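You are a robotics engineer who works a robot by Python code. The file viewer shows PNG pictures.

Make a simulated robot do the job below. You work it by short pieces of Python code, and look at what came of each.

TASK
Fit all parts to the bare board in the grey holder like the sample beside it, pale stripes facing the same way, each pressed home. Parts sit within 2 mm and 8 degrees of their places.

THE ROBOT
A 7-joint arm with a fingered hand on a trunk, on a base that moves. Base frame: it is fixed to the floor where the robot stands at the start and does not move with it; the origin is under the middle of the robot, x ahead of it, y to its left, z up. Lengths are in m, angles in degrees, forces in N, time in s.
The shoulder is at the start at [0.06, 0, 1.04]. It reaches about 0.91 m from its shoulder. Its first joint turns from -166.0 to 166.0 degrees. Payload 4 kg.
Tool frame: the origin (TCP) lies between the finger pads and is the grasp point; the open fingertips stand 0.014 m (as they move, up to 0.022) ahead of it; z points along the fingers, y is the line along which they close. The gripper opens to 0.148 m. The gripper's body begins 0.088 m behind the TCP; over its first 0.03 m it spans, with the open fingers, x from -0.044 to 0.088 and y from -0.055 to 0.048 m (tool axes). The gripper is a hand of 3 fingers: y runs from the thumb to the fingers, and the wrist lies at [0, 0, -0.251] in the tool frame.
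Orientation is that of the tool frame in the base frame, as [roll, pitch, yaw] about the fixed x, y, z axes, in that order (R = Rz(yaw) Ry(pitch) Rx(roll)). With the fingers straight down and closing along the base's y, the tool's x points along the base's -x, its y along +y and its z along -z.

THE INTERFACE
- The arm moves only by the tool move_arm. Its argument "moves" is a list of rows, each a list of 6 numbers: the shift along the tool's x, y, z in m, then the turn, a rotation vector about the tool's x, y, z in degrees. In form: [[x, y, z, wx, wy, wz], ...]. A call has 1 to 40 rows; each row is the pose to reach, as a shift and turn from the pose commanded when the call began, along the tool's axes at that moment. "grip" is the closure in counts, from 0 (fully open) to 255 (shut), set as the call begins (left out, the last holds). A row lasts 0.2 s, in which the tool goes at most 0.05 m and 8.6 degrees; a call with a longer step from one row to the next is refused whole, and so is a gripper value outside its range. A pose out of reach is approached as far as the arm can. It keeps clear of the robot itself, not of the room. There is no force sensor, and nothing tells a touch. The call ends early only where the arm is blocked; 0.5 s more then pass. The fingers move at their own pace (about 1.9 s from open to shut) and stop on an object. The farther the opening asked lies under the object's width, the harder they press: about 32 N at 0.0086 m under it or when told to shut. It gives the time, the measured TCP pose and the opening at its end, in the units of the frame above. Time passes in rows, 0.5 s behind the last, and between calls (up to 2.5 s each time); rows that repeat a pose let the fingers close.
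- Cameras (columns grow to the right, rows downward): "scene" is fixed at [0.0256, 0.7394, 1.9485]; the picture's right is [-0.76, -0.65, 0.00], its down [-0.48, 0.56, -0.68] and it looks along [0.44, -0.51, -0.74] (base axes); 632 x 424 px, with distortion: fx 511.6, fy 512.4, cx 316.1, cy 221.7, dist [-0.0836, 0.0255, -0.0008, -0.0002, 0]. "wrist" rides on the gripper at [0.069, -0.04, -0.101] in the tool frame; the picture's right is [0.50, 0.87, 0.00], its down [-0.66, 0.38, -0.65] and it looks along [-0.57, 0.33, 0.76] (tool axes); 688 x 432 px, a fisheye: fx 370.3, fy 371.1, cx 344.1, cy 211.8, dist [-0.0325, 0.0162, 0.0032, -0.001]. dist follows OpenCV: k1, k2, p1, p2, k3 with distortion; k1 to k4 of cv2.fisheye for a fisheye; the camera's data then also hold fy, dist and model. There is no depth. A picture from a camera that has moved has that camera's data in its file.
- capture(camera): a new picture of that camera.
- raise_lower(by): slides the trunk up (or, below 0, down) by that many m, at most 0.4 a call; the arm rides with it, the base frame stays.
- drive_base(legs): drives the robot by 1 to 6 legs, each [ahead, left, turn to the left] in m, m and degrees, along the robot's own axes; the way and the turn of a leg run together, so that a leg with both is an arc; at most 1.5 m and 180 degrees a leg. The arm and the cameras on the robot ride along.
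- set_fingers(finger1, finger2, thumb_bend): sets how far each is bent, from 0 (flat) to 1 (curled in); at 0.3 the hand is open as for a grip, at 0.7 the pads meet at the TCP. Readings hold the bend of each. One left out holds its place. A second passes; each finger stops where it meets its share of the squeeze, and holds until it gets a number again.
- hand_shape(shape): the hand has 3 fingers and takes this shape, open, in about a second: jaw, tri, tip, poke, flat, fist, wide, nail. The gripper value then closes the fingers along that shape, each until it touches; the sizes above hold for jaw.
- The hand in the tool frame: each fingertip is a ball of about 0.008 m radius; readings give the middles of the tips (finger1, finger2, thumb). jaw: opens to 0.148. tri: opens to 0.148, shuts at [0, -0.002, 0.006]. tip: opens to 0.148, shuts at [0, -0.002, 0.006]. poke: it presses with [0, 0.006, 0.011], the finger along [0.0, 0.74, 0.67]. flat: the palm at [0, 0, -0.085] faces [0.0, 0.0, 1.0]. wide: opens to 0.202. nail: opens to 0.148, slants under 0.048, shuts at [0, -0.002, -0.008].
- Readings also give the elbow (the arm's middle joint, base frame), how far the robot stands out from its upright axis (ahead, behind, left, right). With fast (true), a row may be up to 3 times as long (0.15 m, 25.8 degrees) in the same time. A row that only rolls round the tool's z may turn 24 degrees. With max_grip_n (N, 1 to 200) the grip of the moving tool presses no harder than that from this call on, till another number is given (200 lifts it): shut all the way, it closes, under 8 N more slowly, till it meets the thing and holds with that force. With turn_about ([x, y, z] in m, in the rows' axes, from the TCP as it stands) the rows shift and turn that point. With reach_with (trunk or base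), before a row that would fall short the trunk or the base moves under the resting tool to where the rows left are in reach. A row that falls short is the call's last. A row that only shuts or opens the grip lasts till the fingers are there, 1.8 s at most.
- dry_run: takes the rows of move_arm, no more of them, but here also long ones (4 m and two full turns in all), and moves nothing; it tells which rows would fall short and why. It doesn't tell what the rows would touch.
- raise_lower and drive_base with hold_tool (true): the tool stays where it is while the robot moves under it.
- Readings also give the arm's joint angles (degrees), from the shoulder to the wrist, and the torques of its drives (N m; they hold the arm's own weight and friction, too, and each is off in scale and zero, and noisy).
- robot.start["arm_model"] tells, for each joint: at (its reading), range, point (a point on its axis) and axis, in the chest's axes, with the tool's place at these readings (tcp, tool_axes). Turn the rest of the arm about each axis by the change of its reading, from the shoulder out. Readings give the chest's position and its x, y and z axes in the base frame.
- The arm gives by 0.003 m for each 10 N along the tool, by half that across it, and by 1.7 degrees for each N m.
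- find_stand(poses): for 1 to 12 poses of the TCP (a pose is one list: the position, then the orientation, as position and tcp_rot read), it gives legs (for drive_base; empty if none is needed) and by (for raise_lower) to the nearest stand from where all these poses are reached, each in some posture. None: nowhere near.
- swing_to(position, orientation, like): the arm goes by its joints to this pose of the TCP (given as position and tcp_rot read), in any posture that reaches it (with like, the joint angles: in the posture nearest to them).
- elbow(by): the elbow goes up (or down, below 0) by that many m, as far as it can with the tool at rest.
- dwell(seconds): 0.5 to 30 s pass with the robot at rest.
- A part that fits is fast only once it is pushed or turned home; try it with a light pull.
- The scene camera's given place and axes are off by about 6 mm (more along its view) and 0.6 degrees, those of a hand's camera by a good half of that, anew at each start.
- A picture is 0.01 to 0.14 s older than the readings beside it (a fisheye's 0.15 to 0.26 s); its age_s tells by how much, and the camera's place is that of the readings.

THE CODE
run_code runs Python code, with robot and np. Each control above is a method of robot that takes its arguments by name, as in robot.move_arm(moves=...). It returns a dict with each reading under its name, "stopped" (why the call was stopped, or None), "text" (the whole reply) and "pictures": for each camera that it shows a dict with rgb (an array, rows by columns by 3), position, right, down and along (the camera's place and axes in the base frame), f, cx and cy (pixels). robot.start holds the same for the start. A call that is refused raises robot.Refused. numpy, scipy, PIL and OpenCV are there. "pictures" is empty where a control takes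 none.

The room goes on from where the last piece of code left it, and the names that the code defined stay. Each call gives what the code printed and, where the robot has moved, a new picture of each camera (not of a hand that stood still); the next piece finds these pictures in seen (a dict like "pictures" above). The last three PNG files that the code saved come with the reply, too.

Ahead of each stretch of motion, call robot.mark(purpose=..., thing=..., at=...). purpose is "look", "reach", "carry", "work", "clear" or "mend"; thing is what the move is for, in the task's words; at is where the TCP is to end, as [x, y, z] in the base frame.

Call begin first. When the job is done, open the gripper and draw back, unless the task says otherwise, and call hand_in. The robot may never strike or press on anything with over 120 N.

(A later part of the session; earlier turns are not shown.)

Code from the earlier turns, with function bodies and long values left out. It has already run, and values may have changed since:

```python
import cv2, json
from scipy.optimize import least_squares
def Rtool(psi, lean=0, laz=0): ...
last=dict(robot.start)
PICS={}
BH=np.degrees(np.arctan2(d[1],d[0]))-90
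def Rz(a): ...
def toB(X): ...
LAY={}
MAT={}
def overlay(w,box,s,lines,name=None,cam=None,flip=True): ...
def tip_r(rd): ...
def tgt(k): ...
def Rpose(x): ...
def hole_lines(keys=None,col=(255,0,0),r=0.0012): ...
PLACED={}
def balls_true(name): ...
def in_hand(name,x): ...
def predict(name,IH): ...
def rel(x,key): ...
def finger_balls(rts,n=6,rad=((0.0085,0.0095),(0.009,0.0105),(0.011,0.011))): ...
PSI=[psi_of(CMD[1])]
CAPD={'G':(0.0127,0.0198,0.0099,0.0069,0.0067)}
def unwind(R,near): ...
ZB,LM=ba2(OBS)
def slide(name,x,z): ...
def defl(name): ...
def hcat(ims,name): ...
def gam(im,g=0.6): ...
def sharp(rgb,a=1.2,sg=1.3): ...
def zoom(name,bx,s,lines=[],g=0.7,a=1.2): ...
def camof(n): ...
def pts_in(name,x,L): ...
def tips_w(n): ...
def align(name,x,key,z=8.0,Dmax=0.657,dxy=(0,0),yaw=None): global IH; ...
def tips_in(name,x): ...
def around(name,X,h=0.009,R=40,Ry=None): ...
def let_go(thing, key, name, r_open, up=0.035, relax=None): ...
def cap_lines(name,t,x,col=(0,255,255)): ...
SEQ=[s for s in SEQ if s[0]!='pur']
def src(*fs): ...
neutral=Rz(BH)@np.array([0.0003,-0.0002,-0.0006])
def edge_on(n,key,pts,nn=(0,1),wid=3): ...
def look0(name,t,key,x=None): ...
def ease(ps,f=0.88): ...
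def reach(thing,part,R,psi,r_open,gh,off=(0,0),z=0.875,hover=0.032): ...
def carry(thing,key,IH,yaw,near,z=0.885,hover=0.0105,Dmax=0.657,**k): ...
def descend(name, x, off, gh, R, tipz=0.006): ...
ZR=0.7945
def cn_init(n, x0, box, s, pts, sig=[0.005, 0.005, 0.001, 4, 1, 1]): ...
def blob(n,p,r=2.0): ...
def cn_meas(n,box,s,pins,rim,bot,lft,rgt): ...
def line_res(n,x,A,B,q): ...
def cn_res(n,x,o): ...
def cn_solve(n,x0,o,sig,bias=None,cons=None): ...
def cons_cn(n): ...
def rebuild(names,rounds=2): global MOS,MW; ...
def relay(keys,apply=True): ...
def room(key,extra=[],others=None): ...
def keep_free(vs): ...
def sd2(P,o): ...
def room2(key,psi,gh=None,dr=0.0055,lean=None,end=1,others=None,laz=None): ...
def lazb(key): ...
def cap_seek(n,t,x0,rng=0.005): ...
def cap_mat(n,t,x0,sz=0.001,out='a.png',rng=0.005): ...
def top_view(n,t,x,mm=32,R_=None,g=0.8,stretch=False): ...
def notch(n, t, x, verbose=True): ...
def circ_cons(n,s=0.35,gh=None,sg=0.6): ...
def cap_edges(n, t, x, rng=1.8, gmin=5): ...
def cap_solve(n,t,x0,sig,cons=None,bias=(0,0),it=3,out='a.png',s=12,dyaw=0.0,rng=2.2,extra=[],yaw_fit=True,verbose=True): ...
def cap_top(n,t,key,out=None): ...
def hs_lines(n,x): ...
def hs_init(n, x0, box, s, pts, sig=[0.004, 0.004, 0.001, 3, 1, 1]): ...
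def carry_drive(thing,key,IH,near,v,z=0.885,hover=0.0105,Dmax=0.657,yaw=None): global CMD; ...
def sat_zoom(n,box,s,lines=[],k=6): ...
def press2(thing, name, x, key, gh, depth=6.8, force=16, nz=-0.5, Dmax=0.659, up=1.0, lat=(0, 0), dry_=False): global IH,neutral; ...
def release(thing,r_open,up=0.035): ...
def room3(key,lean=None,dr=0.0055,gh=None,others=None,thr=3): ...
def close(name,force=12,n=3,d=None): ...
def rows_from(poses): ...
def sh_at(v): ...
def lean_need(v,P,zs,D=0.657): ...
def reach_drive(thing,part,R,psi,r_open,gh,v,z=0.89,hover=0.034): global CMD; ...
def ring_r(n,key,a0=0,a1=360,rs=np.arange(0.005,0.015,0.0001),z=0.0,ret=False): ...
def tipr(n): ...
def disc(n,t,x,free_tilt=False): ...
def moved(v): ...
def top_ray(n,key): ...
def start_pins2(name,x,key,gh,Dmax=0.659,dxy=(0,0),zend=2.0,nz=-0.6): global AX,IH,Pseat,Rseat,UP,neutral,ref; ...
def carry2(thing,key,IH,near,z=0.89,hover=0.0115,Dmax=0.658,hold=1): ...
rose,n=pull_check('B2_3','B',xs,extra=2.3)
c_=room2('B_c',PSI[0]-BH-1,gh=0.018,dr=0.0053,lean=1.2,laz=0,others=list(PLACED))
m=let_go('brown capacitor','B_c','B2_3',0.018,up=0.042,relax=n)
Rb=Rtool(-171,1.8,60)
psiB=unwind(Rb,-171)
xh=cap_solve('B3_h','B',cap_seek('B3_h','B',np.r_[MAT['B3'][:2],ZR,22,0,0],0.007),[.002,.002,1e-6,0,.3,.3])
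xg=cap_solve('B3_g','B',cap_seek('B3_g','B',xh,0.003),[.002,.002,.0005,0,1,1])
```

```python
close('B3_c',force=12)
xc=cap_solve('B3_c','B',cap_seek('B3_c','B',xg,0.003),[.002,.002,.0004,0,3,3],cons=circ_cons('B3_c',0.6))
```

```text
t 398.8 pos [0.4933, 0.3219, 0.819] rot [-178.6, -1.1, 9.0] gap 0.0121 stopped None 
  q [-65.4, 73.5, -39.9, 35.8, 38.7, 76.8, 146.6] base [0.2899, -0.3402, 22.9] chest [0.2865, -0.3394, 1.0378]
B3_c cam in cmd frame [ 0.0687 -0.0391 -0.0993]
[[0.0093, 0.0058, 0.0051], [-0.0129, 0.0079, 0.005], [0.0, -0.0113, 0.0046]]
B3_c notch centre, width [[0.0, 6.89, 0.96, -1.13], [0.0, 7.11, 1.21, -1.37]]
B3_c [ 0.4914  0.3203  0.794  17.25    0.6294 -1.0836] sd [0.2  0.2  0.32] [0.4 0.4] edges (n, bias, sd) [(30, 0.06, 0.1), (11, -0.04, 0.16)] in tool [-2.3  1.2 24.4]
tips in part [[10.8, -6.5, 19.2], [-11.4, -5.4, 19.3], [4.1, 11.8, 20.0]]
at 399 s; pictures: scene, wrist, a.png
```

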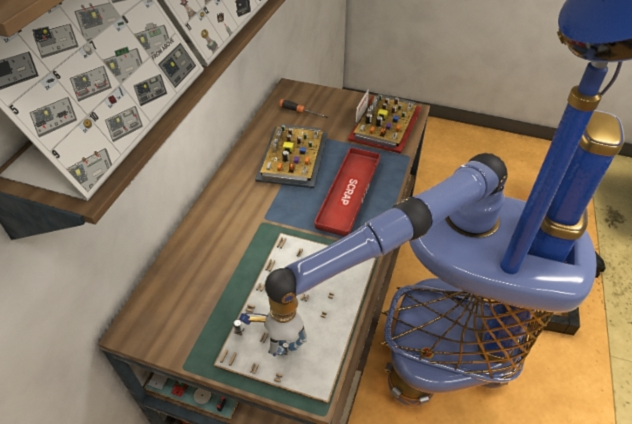

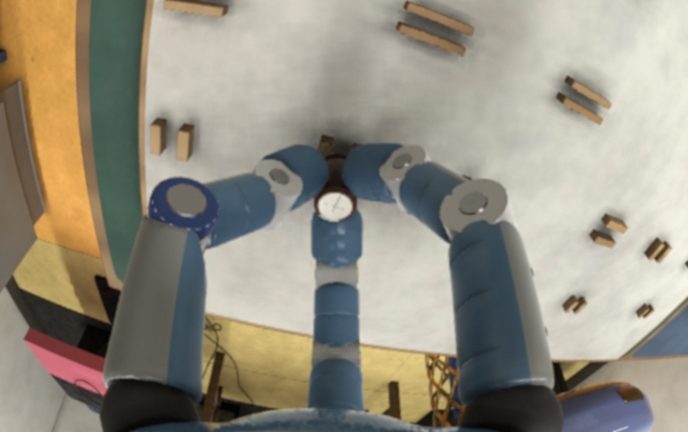

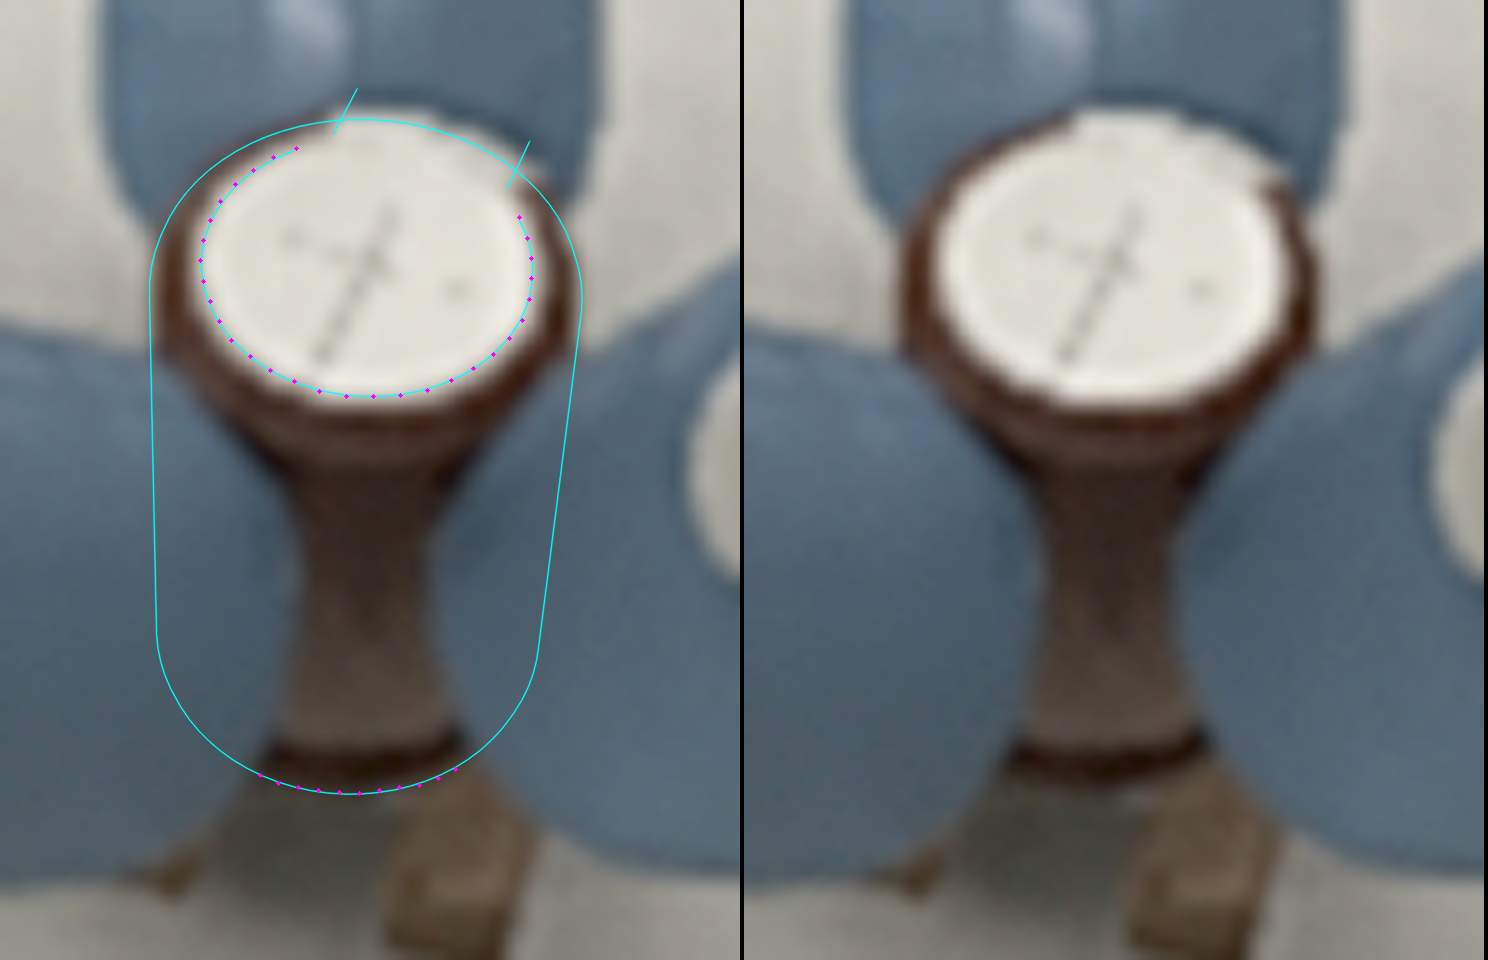

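```python
IH=in_hand('B3_c',xc); SEQ.append(('B3','B_d'))
carry_drive('brown capacitor','B_d',IH,-157,-0.531,z=0.888,Dmax=0.658)
x0=look0('B3_1','B','B_d')
x1=cap_solve('B3_1','B',cap_seek('B3_1','B',x0,0.0015),[.001,.001,.0004,0,2,2],cons=circ_cons('B3_1',0.6),extra=hole_lines(['B_d'])); print(rel(x1,'B_d'))
```

```text
tilt 2.4000000000000004 lean 2.2
t 404.7 pos [1.0338, -0.339, 0.8877] rot [-179.8, -2.4, 22.8] gap 0.0117 stopped None 
  q [6.2, 67.7, -37.2, 33.8, 35.4, 82.6, 63.8] base [0.3309, -0.4407, 22.6] chest [0.3285, -0.4404, 1.0386]
base uv [ 0.1331 -0.5331  1.0386] 22.662175344371505 [0.779, 0.29, 0.334, 0.285]
cmd [ 1.0334 -0.3387  0.8879] res 0.0004 vs CMD mm [-0.16  1.14 -0.12] [ 0.07 -0.16 -0.14]
tilt 0.8
t 406.3 pos [1.0353, -0.3369, 0.8441] rot [-179.4, -0.8, 22.9] gap 0.0114 stopped None 
  q [7.6, 73.2, -36.0, 29.4, 35.5, 82.1, 65.0] base [0.3307, -0.4403, 22.6] chest [0.3283, -0.4392, 1.0378]
B3_1 cam in cmd frame [ 0.0691 -0.0389 -0.1021]
B3_1 dense n 30259 corr 0.84 del [-1.13 -1.03  0.77 -1.38 -0.27  0.15] last step 0.01
pred off mm [ 0.33 -0.37 10.55] yaw -0.1 tilt [-0.4 -0.9]  tool-cmd mm [ 0.41 -0.38  0.05] [[0.0078, 0.0051, 0.0051], [-0.0103, 0.0077, 0.0036], [-0.0007, -0.0089, 0.0033]]
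B3_1 notch centre, width [[-0.25, 5.03, 0.95, -1.11], [0.0, 5.31, 1.0, -1.11]]
B3_1 [ 1.0333 -0.3383  0.8195 25.1747  3.2564 -2.0912] sd [0.26 0.35 0.5 ] [0.5 0.6] edges (n, bias, sd) [(30, 0.06, 0.3), (8, -0.06, 0.4)] in tool [-3.3 -0.1 23.5]
tips in part [[11.7, -5.2, 18.1], [-6.4, -7.0, 20.4], [3.8, 9.2, 19.8]]
off mm [-0.45  1.08 11.45] yaw -6.1 tilt [ 1.7 -3.5]
at 406 s; pictures: scene, wrist, a.png
```

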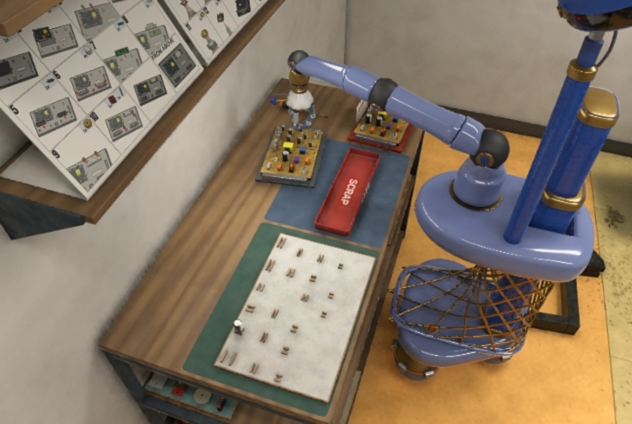

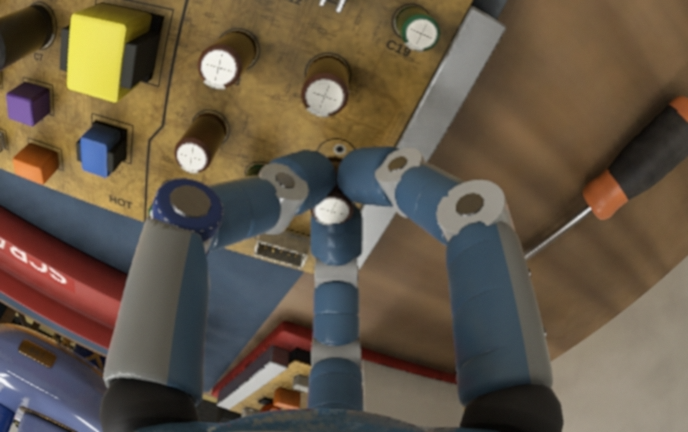

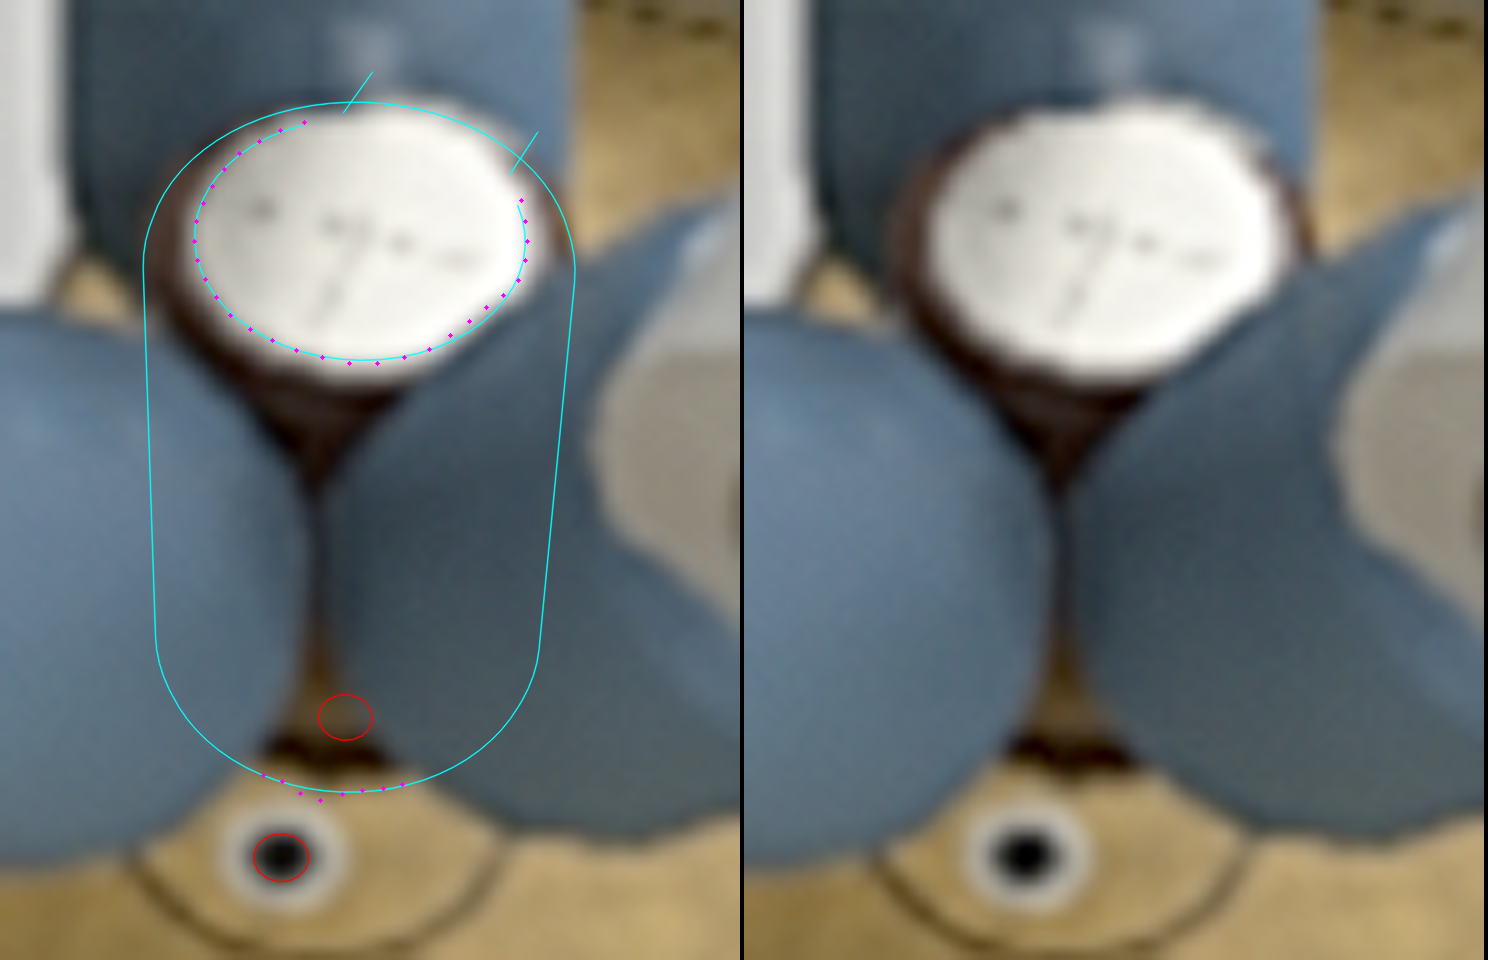

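```python
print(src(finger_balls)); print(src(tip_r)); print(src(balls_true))
print(last['text'])
def tip_circles(n):
    T=tips_w(n); c=camof(n); o=[]
    for t in T:
        d=t-c['position']; d/=np.linalg.norm(d); a=np.cross(d,[0,0,1]); a/=np.linalg.norm(a); b=np.cross(d,a); an=np.linspace(0,2*np.pi,40)[:,None]; o.append((t+0.008*(np.cos(an)*a+np.sin(an)*b),(255,255,0)))
    return o
bx=(285,135,385,265)
hcat([zoom(n_,bx,6,tip_circles(n_)) for n_ in('B2_1','B3_c','B3_1')],'a.png')
hcat([zoom(n_,bx,6) for n_ in('B2_1','B3_c','B3_1')],'b.png')
```

```text
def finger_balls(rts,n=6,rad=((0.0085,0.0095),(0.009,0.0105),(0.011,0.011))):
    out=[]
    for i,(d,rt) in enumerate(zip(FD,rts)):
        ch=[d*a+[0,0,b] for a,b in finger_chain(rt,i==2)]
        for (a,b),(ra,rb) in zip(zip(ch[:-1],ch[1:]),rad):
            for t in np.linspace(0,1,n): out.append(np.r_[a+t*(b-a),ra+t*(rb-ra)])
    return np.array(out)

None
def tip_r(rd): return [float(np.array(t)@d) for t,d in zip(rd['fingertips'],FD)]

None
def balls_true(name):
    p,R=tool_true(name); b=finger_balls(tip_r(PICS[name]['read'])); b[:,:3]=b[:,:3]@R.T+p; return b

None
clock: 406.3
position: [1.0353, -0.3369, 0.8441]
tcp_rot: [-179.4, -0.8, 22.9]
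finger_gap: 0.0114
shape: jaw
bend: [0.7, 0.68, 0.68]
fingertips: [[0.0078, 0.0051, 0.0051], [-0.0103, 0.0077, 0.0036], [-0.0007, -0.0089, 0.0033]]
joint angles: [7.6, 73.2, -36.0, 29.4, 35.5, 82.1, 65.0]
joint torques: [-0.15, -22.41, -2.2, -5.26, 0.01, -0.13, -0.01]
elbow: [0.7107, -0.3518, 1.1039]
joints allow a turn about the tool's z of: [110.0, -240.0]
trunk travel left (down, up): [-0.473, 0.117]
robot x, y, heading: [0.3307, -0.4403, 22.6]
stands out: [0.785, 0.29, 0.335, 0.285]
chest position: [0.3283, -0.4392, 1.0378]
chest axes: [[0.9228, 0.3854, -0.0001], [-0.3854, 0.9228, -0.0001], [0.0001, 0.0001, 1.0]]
at 406 s; pictures: a.png, b.png
```

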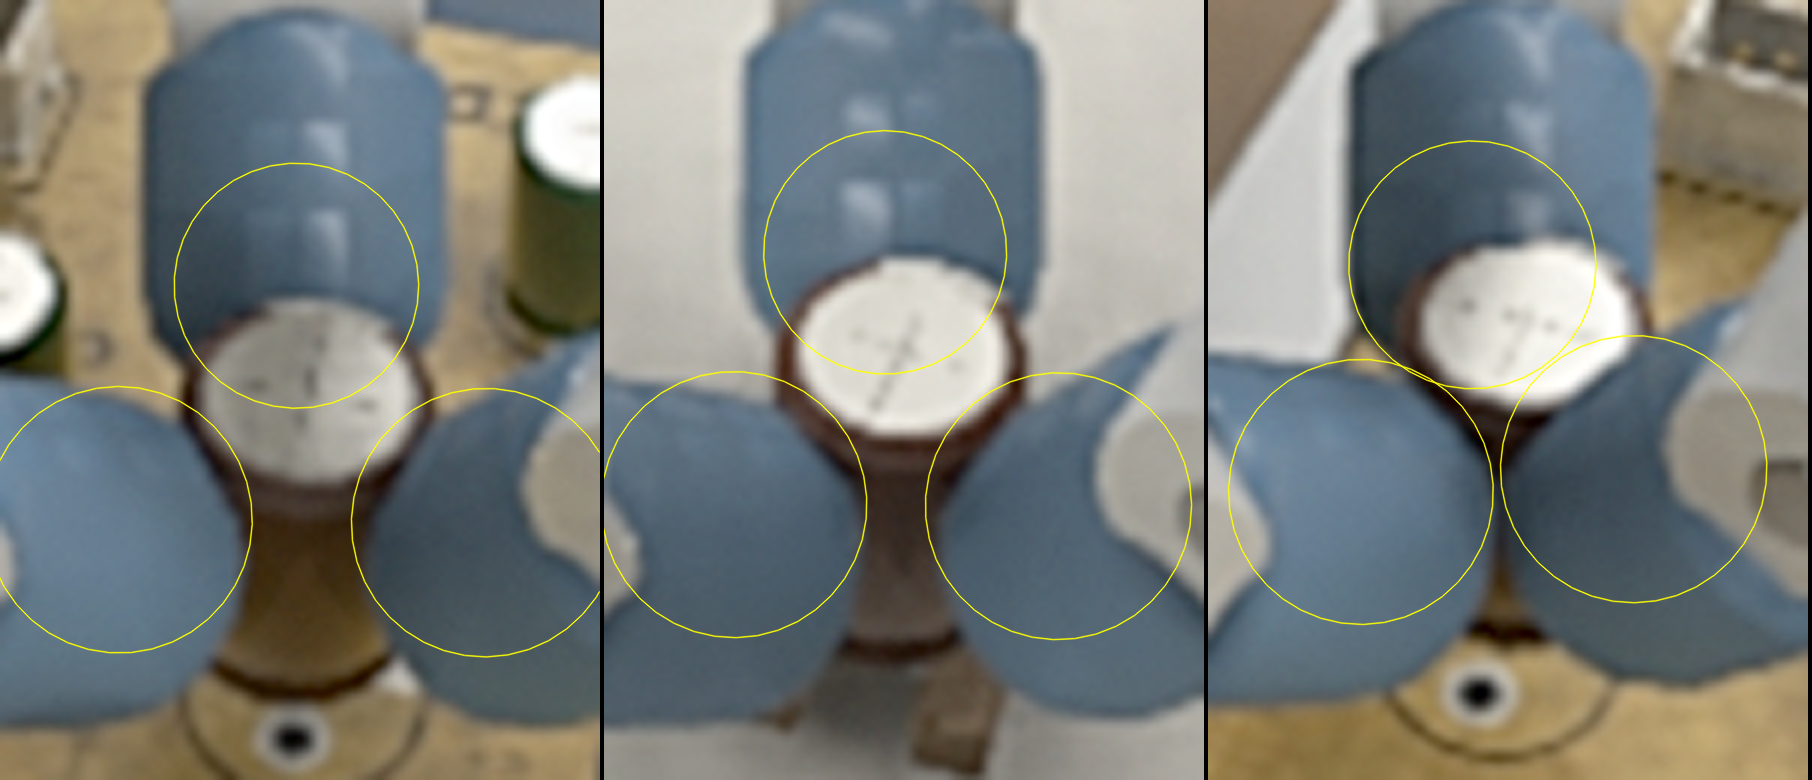

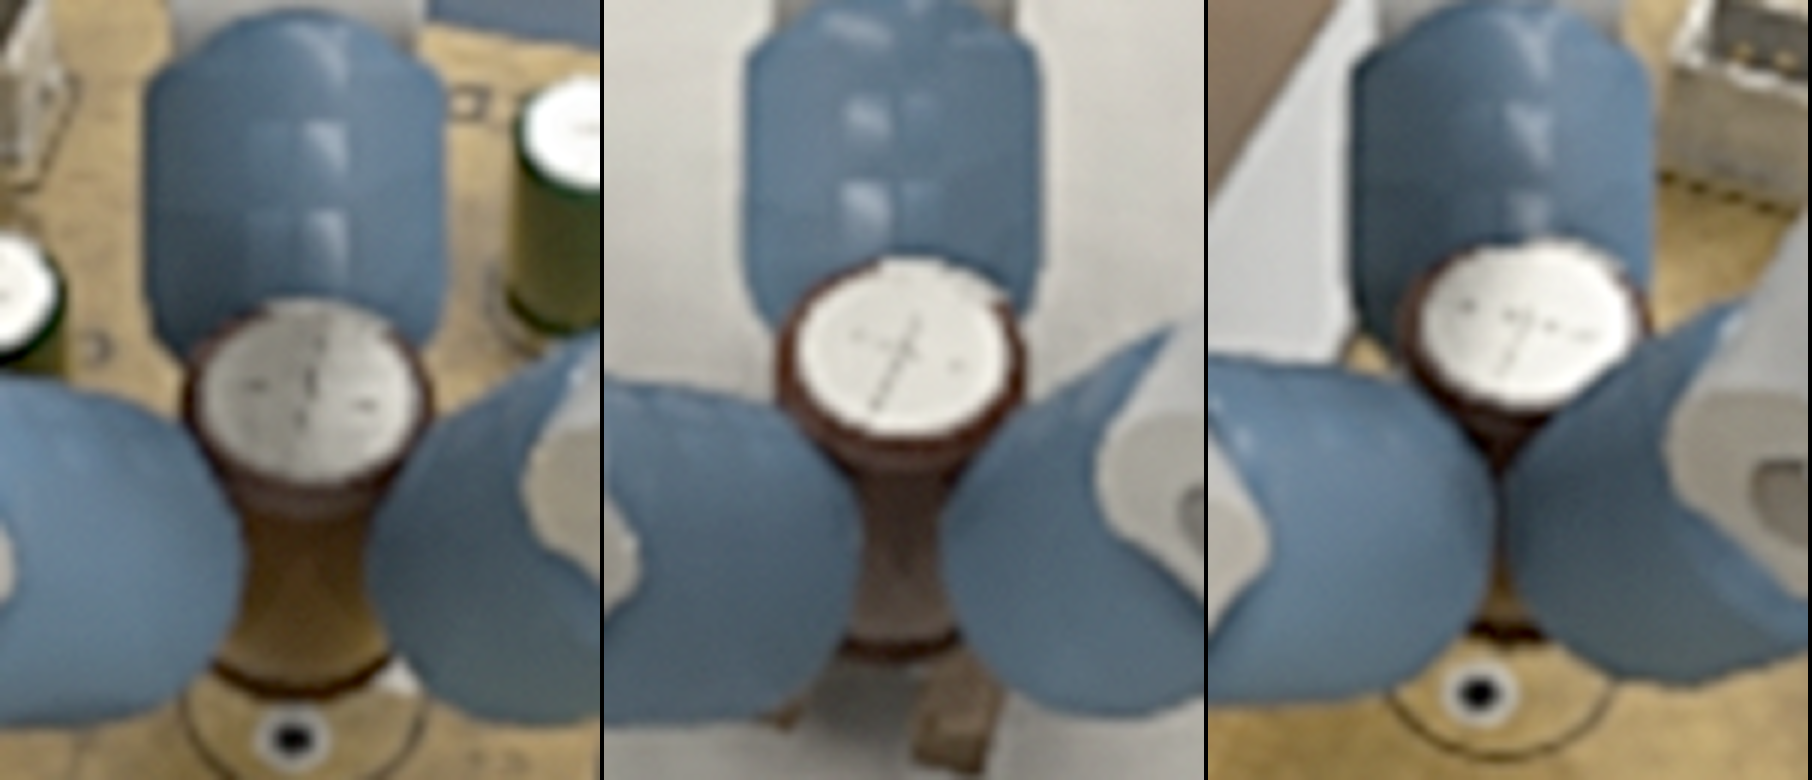

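```python
def cap_masked(n,t,x0,sig,drop,pin=None,it=3,out='a.png',key=None):
    x=np.array(x0,float); x0=x.copy(); sig=np.array(sig,float)
    for k in range(it):
        E=cap_edges(n,t,x,2.0 if k==0 else 1.5); E2=[]
        for kind,an,e,nn,r,zz in E:
            g=np.array([not drop(kind,p) for p in e]); E2.append((kind,an[g],e[g],nn[g],r,zz))
        def res(z):
            y=x0+z*sig; o=[z]
            for kind,an,e,nn,r,zz in E2:
                L=np.c_[r*np.cos(an),r*np.sin(an),np.full(len(an),zz)]; o.append(((e-pts_in(n,y,L))*nn).sum(1)/0.35)
            if pin is not None: o.append((pts_in(n,y,[[0.00386,0,-0.0054]])[0]-pin)/[0.5,1.0])
            return np.concatenate(o)
        s_=least_squares(res,(x-x0)/sig,loss='soft_l1'); x=x0+s_.x*sig
    sd=np.sqrt(np.diag(np.linalg.inv(s_.jac.T@s_.jac)))*sig; print(n,rel(x,key),'sd',(sd[:3]*1e3).round(2),sd[3:].round(1),'in tool',(in_hand(n,x)[0]*1e3).round(1))
    bx_=around(n,x,CAPD[t][1]/2,30,38); s=12; w=dict(PICS[n]); w['rgb']=gam(sharp(w['rgb'],1.0),0.7)
    pins=[(np.array([[a,0,0],[a,0,-0.0057]])@Rpose(x).T+x[:3],(0,255,0)) for a in(-0.00386,0.00386)]
    im=overlay(w,bx_,s,cap_lines(n,t,x)+hole_lines([key])+pins,cam=camof(n),flip=False)
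    for kind,an,e,nn,r,zz in E2:
        for p in e: cv2.circle(im,(int((p[0]-bx_[0]+.5)*s),int((p[1]-bx_[1]+.5)*s)),2,(255,0,255),-1)
    hcat([im[::-1,::-1],zoom(n,bx_,s)],out); return x
np.set_printoptions(linewidth=200)
G_=PICS['B3_1']['rgb'].astype(int).mean(2); print('cols',list(range(324,344))); 
for r_ in range(152,164): print(r_,G_[r_,324:344].round().astype(int))
E=cap_edges('B3_1','B',x1,1.5); print(E[0][2].round(1).tolist()); print(E[1][2].round(1).tolist())
```

```text
cols [324, 325, 326, 327, 328, 329, 330, 331, 332, 333, 334, 335, 336, 337, 338, 339, 340, 341, 342, 343]
152 [111 111 111 112 113 112 112 112 114 121 131 137 134 120 108 103 102 107 118 125]
153 [107 111 112 114 114 113 114 114 114 116 121 129 134 131 129 126 123 123 124 123]
154 [ 97 105 111 112 111 111 110 110 109 108 107 111 118 123 124 124 121 118 115 112]
155 [ 81  93 102 104 101  98  96  95  94  90  86  87  92 100 107 111 109 107 104 100]
156 [65 78 88 88 83 77 73 72 70 66 59 59 65 76 86 92 94 94 93 91]
157 [55 63 69 67 60 51 46 44 44 40 34 34 39 48 59 67 70 75 79 81]
158 [53 54 55 51 41 31 24 22 21 20 18 18 20 25 33 40 45 54 64 70]
159 [52 52 51 48 40 29 19 14 13 13 13 14 14 13 17 21 27 39 54 64]
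160 [52 51 51 50 45 36 27 21 18 17 17 18 17 15 13 16 23 37 53 63]
161 [52 52 51 50 48 42 35 31 27 27 26 25 24 22 21 24 33 45 58 66]
162 [52 51 50 50 49 46 43 40 37 35 34 34 33 32 31 36 45 55 63 68]
163 [51 50 51 49 48 47 47 44 42 39 38 38 37 37 38 45 54 62 66 70]
[[337.1, 222.3], [339.4, 221.4], [341.6, 220.3], [343.5, 219.1], [345.1, 217.6], [346.2, 215.9], [347.2, 214.1], [347.9, 212.3], [348.0, 210.4], [347.8, 208.4], [346.9, 206.6], [345.8, 204.8], [344.4, 203.0], [342.5, 201.6], [340.3, 200.4], [337.9, 199.4], [335.3, 198.7], [332.5, 198.2], [329.8, 198.2], [327.1, 198.8], [324.6, 199.5], [322.4, 201.0], [320.5, 202.4], [318.8, 203.7], [317.1, 205.0], [315.6, 206.5], [315.0, 208.4], [314.8, 210.4], [315.0, 212.4], [315.4, 214.4]]
[[341.2, 157.0], [339.3, 156.4], [337.5, 155.1], [335.4, 154.5], [333.3, 155.1], [331.2, 155.4], [329.2, 155.7], [327.2, 156.1]]
at 406 s; pictures: none, as the robot has not moved
```

```python
drop=lambda kind,p:(kind=='top' and ((p[0]<326 and p[1]<207.5) or (p[1]>220 and p[0]>336))) or (kind=='foot' and 333<p[0]<338)
xp=predict('B3_1',IH); xp[3]=BH+2
xa=cap_masked('B3_1','B',np.r_[x1[:3],BH+2,xp[4:]],[.002,.002,.0006,2,4,4],drop,None,out='b.png',key='B_d')
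xb=cap_masked('B3_1','B',np.r_[x1[:2],xp[2]+0.0004,BH+2,xp[4:]],[.002,.002,.0006,2,4,4],drop,np.array([334.7,156.2]),out='a.png',key='B_d')
tips_in('B3_1',xb)
```

```text
B3_1 off mm [-0.32  1.13 11.87] yaw 2.0 tilt [ 1.4 -3. ] sd [0.27 0.28 0.44] [2.  0.5 0.5] in tool [-3.2 -0.2 23.1]
B3_1 off mm [-0.44  1.41 11.81] yaw 2.6 tilt [ 2.1 -2.8] sd [0.24 0.26 0.49] [2.  0.4 0.4] in tool [-3.3 -0.4 23.1]
tips in part [[10.5, -7.1, 17.9], [-7.7, -6.1, 20.0], [4.9, 8.3, 19.5]]
at 406 s; pictures: b.png, a.png
```

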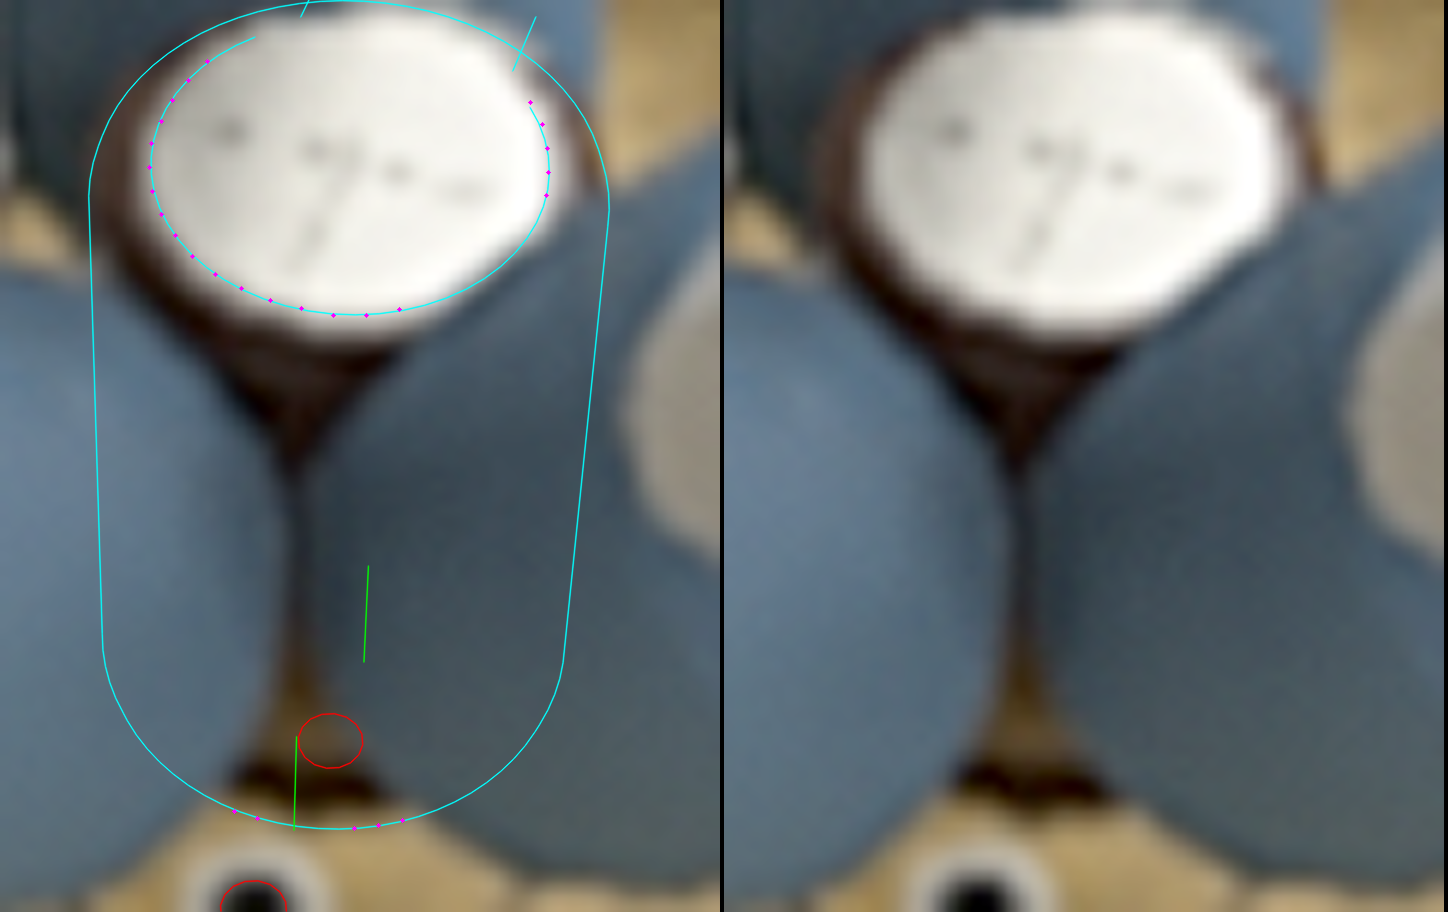

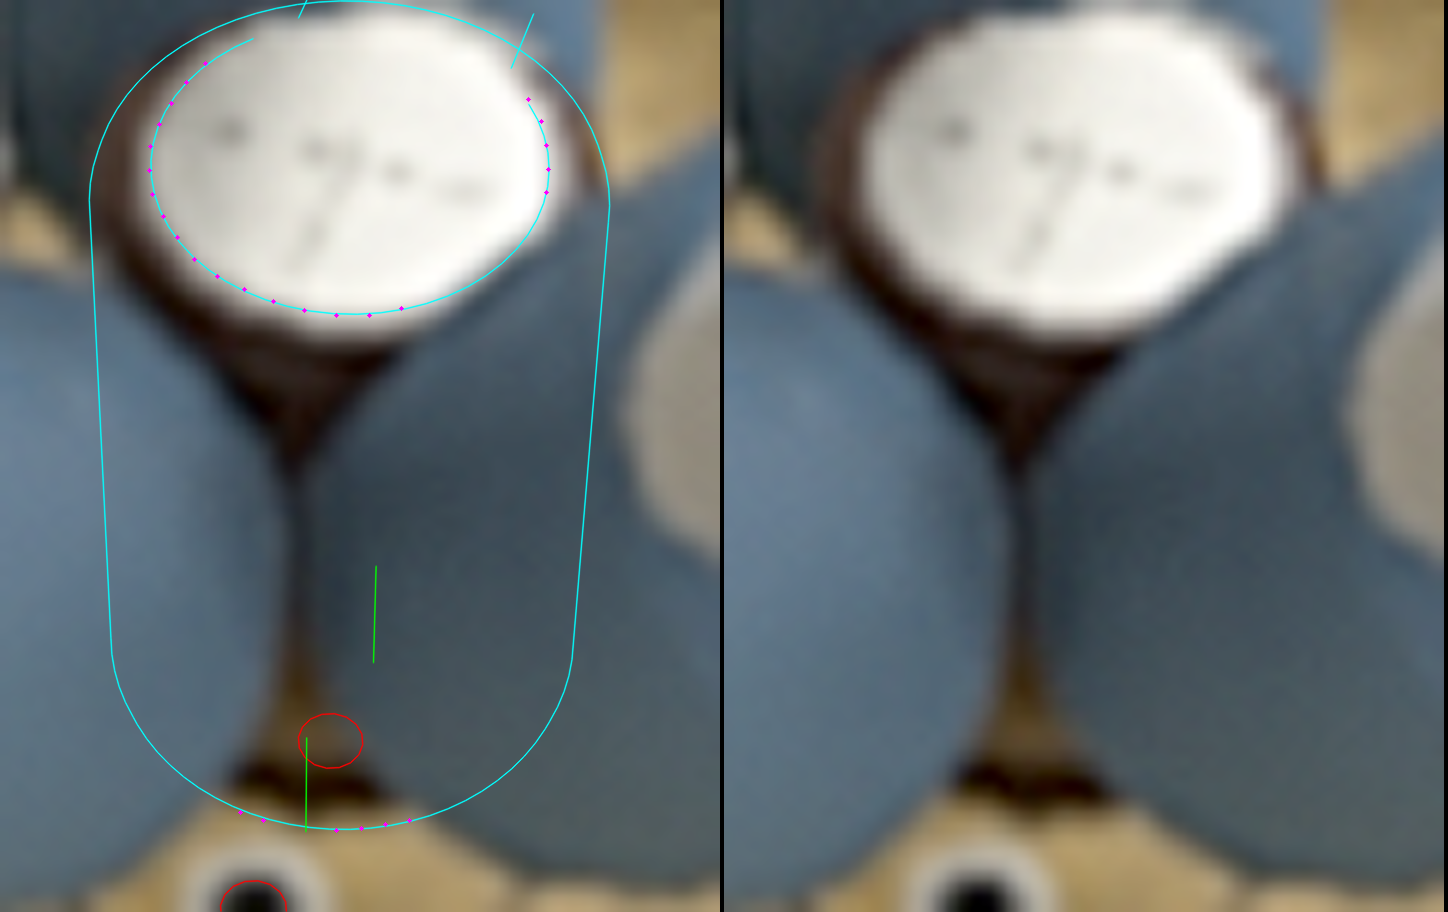

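```python
x1=slide('B3_1',(xa+2*xb)/3,xb[2]-0.0007); print(rel(x1,'B_d'))
align('B3_1',x1,'B_d',z=8.0,Dmax=0.659)
x0=look0('B3_2','B','B_d')
G_=PICS['B3_2']['rgb'].astype(int).mean(2)
for r_ in range(152,161): print(r_,G_[r_,324:344].round().astype(int))
x2=cap_masked('B3_2','B',x0,[.001,.001,.0003,1,2,2],drop,None,out='a.png',key='B_d')
```

```text
off mm [-0.85  1.17 11.11] yaw 2.4 tilt [ 1.9 -2.9]
part tilt for reach 1.9 hand lean 2.0
t 407.1 pos [1.0372, -0.3359, 0.8398] rot [178.0, -0.1, 20.5] gap 0.0115 stopped None 
  q [6.4, 74.0, -37.5, 28.8, 34.3, 81.8, 68.8] base [0.3307, -0.4403, 22.6] chest [0.3284, -0.4393, 1.0378]
B3_2 cam in cmd frame [ 0.0679 -0.0387 -0.1007]
B3_2 dense n 28930 corr 0.83 del [-1.49 -1.06 -1.22  1.58 -0.33 -1.27] last step 0.00
pred off mm [0.07 1.14 7.71] yaw 0.1 tilt [-0.6 -1.9]  tool-cmd mm [ 0.65  0.59 -0.22] [[0.0078, 0.0051, 0.0051], [-0.0103, 0.0077, 0.0036], [-0.0007, -0.0089, 0.0033]]
152 [89 88 88 86 84 83 86 93 99 98 85 64 43 27 24 35 52 70 81 83]
153 [ 87  87  87  85  84  84  89  97 102  95  74  48  28  15  11  21  39  61  79  85]
154 [ 81  84  85  84  83  83  88  96 100  91  70  44  27  17  14  22  40  61  79  86]
155 [70 77 81 80 77 75 75 80 84 78 61 41 27 22 24 34 51 70 83 85]
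156 [59 66 72 70 64 58 55 55 57 55 44 32 24 23 29 40 58 74 83 81]
157 [51 58 60 55 45 37 32 30 31 31 26 21 18 19 23 33 49 64 72 73]
158 [49 50 51 43 32 22 15 12 14 14 13 13 13 14 16 22 33 47 60 65]
159 [48 49 48 43 35 25 16 10  9  9 11 11 12 12 11 14 22 36 51 61]
160 [47 47 47 46 42 36 28 19 15 15 15 15 14 13 11 14 22 36 51 63]
B3_2 off mm [0.19 1.27 8.02] yaw 0.1 tilt [-0.4 -1.8] sd [0.27 0.28 0.37] [1.  0.5 0.5] in tool [-3.6 -0.3 23.5]
at 407 s; pictures: scene, wrist, a.png
```

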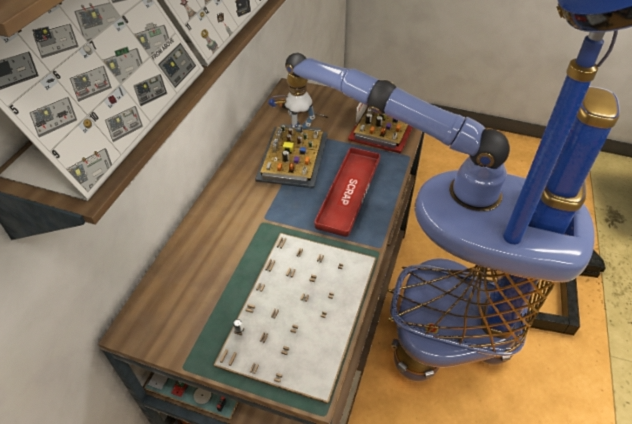

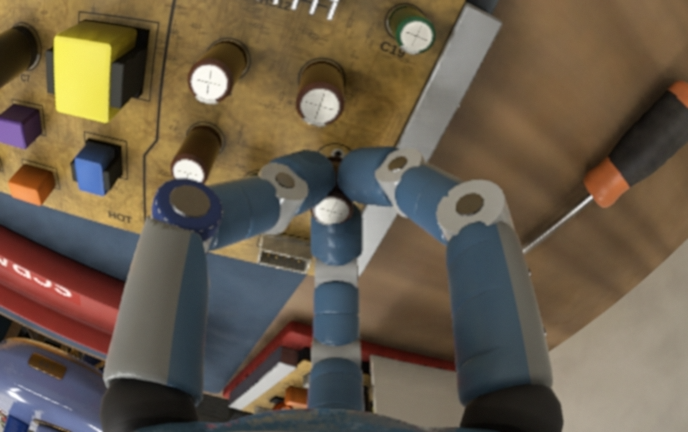

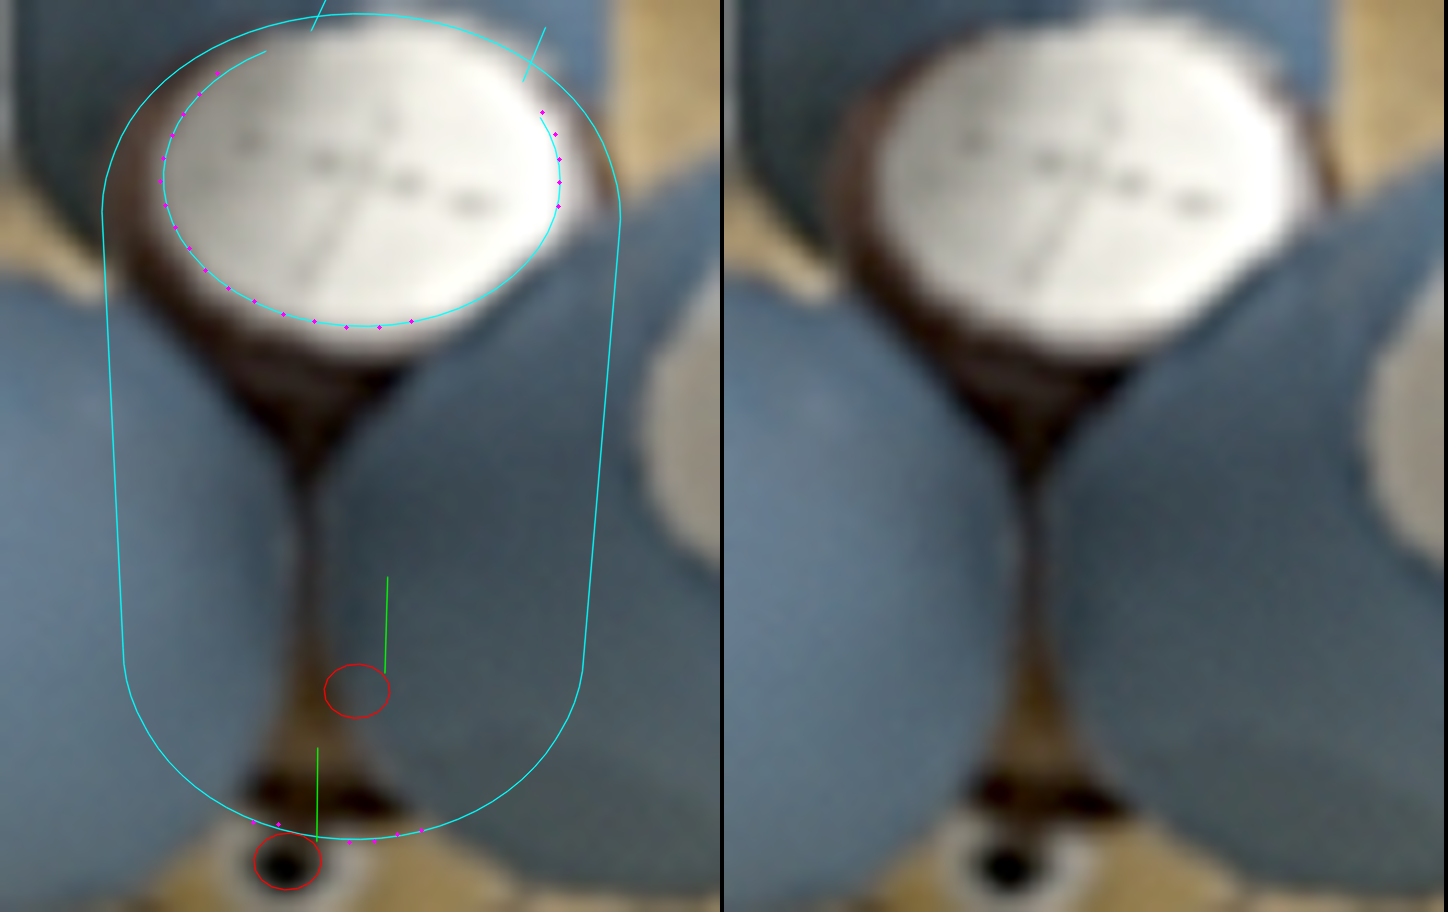

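```python
x2=slide('B3_2',(x0+x2)/2,ZB+0.0078); print(rel(x2,'B_d'))
start_pins2('B3_2',x2,'B_d',0.019,nz=-0.4)
x0=look0('B3_3','B','B_d'); defl('B3_3')
x3=cap_masked('B3_3','B',x0,[.001,.001,.0003,1,2,2],drop,None,out='a.png',key='B_d')
```

```text
off mm [0.09 1.19 7.8 ] yaw 0.1 tilt [-0.5 -1.9]
part tilt for reach 1.9 hand lean 2.3
t 408.6 pos [1.0374, -0.3371, 0.8358] rot [177.8, 0.3, 20.5] gap 0.0121 stopped None 
  q [7.2, 75.5, -37.4, 26.2, 34.1, 82.9, 69.4] base [0.3307, -0.4403, 22.6] chest [0.328, -0.4392, 1.0378]
B3_3 cam in cmd frame [ 0.0685 -0.0389 -0.1026]
B3_3 dense n 27467 corr 0.83 del [-0.9  -1.03  0.14  0.74  1.    0.8 ] last step 0.00
pred off mm [-0.6  -0.87  3.61] yaw 0.1 tilt [-0.7 -1.4]  tool-cmd mm [ 0.03 -0.22  1.19] [[0.0081, 0.005, 0.0038], [-0.0103, 0.0077, 0.0036], [-0.0007, -0.0089, 0.0033]]
defl [-0.62 -0.81  1.59] F [ 0.  -0.5 -3.8]
B3_3 TCP over board 27.3 tip centres [23.7 24.1 23.7]
B3_3 off mm [-0.1  -0.4   4.66] yaw 0.1 tilt [ 0.7 -1.4] sd [0.29 0.4  0.61] [1.  0.6 0.5] in tool [-3.3 -0.7 22.7]
at 409 s; pictures: scene, wrist, a.png
```

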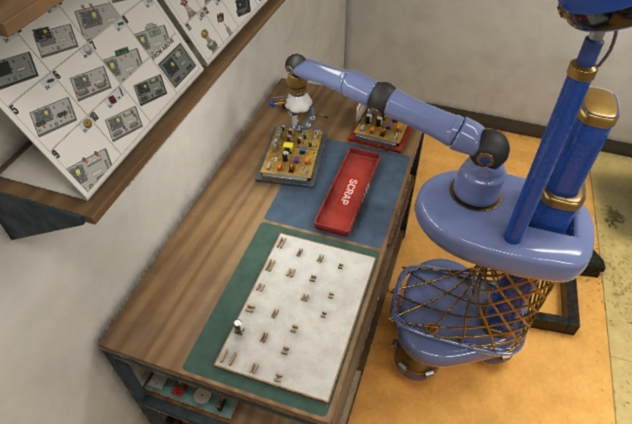

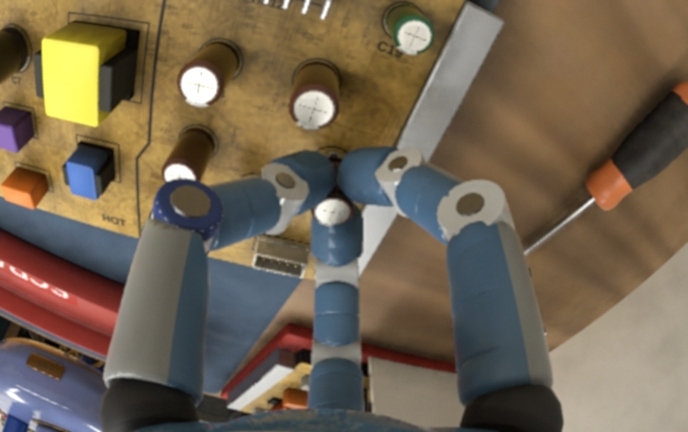

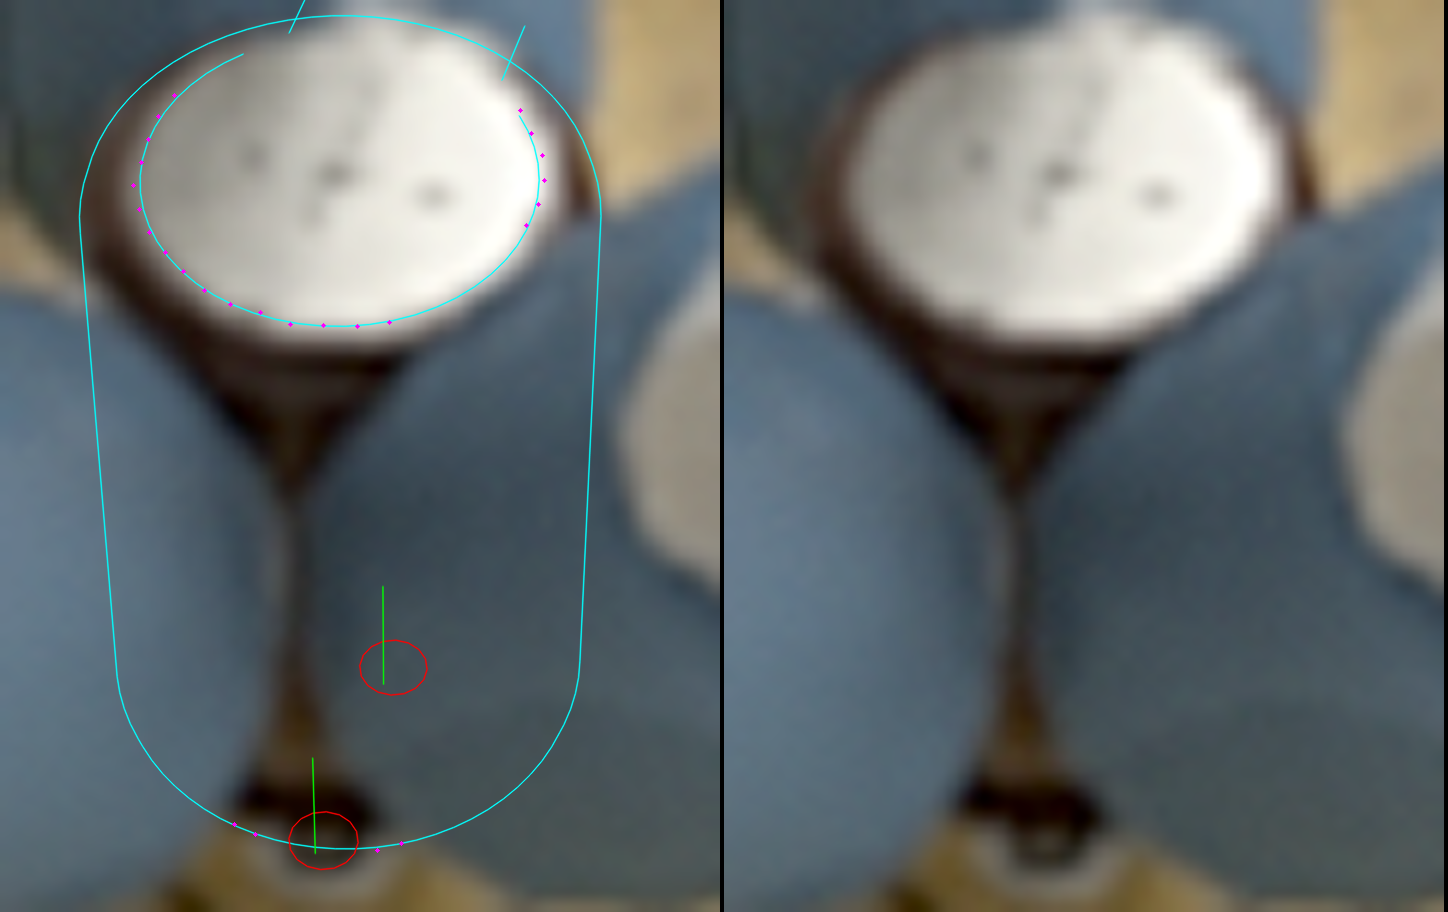

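```python
x3=slide('B3_3',x3,ZB+0.0041); print(rel(x3,'B_d'))
neutral[:2]=(Rz(BH)@[0.0001,-0.0001,0])[:2]
press2('brown capacitor','B3_3',x3,'B_d',0.019,depth=7.4,force=12,lat=(-0.0002,-0.0001),Dmax=0.660)
x0=look0('B3_4','B','B_d'); defl('B3_4')
x4=cap_masked('B3_4','B',np.r_[tgt('B_d'),BH,0,0],[.0005,.0005,1e-6,1,1.5,1.5],drop,None,out='a.png',key='B_d'); print('top',((toB(x4[:3]+Rpose(x4)[:,2]*0.0246)[0,:2]-LAY['B_d'])*1e3).round(2))
```

```text
off mm [-0.48 -0.53  4.1 ] yaw 0.1 tilt [ 0.7 -1.4]
left to the fingers 0.8 deg; turn 1.3; shift [ 0.72  0.64 -9.85]
t 410.3 pos [1.0381, -0.3376, 0.8313] rot [176.5, 0.5, 20.6] gap 0.0116 stopped None 
  q [6.6, 76.2, -37.8, 26.0, 33.4, 82.4, 70.1] base [0.3307, -0.4403, 22.6] chest [0.3272, -0.4397, 1.0383]
B3_4 cam in cmd frame [ 0.0674 -0.0391 -0.1074]
B3_4 dense n 25820 corr 0.84 del [-0.71 -1.33  0.01  0.6   0.7  -0.59] last step 0.00
pred off mm [-0.11 -0.02 -1.36] yaw 0.1 tilt [-0.4 -1. ]  tool-cmd mm [-0.15  0.14  5.65] [[0.0081, 0.005, 0.0038], [-0.0103, 0.0077, 0.0036], [-0.0007, -0.0089, 0.0033]]
defl [-0.25  0.24  6.15] F [  1.2  -0.1 -13.3]
B3_4 TCP over board 21.8 tip centres [18.3 18.8 18. ]
B3_4 off mm [-0.13 -0.04  0.  ] yaw 0.0 tilt [-0.1 -0.1] sd [0.22 0.26 0.  ] [1.  0.6 0.5] in tool [-3.7 -0.4 21.9]
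top [-0.18  0.  ]
at 410 s; pictures: scene, wrist, a.png
```

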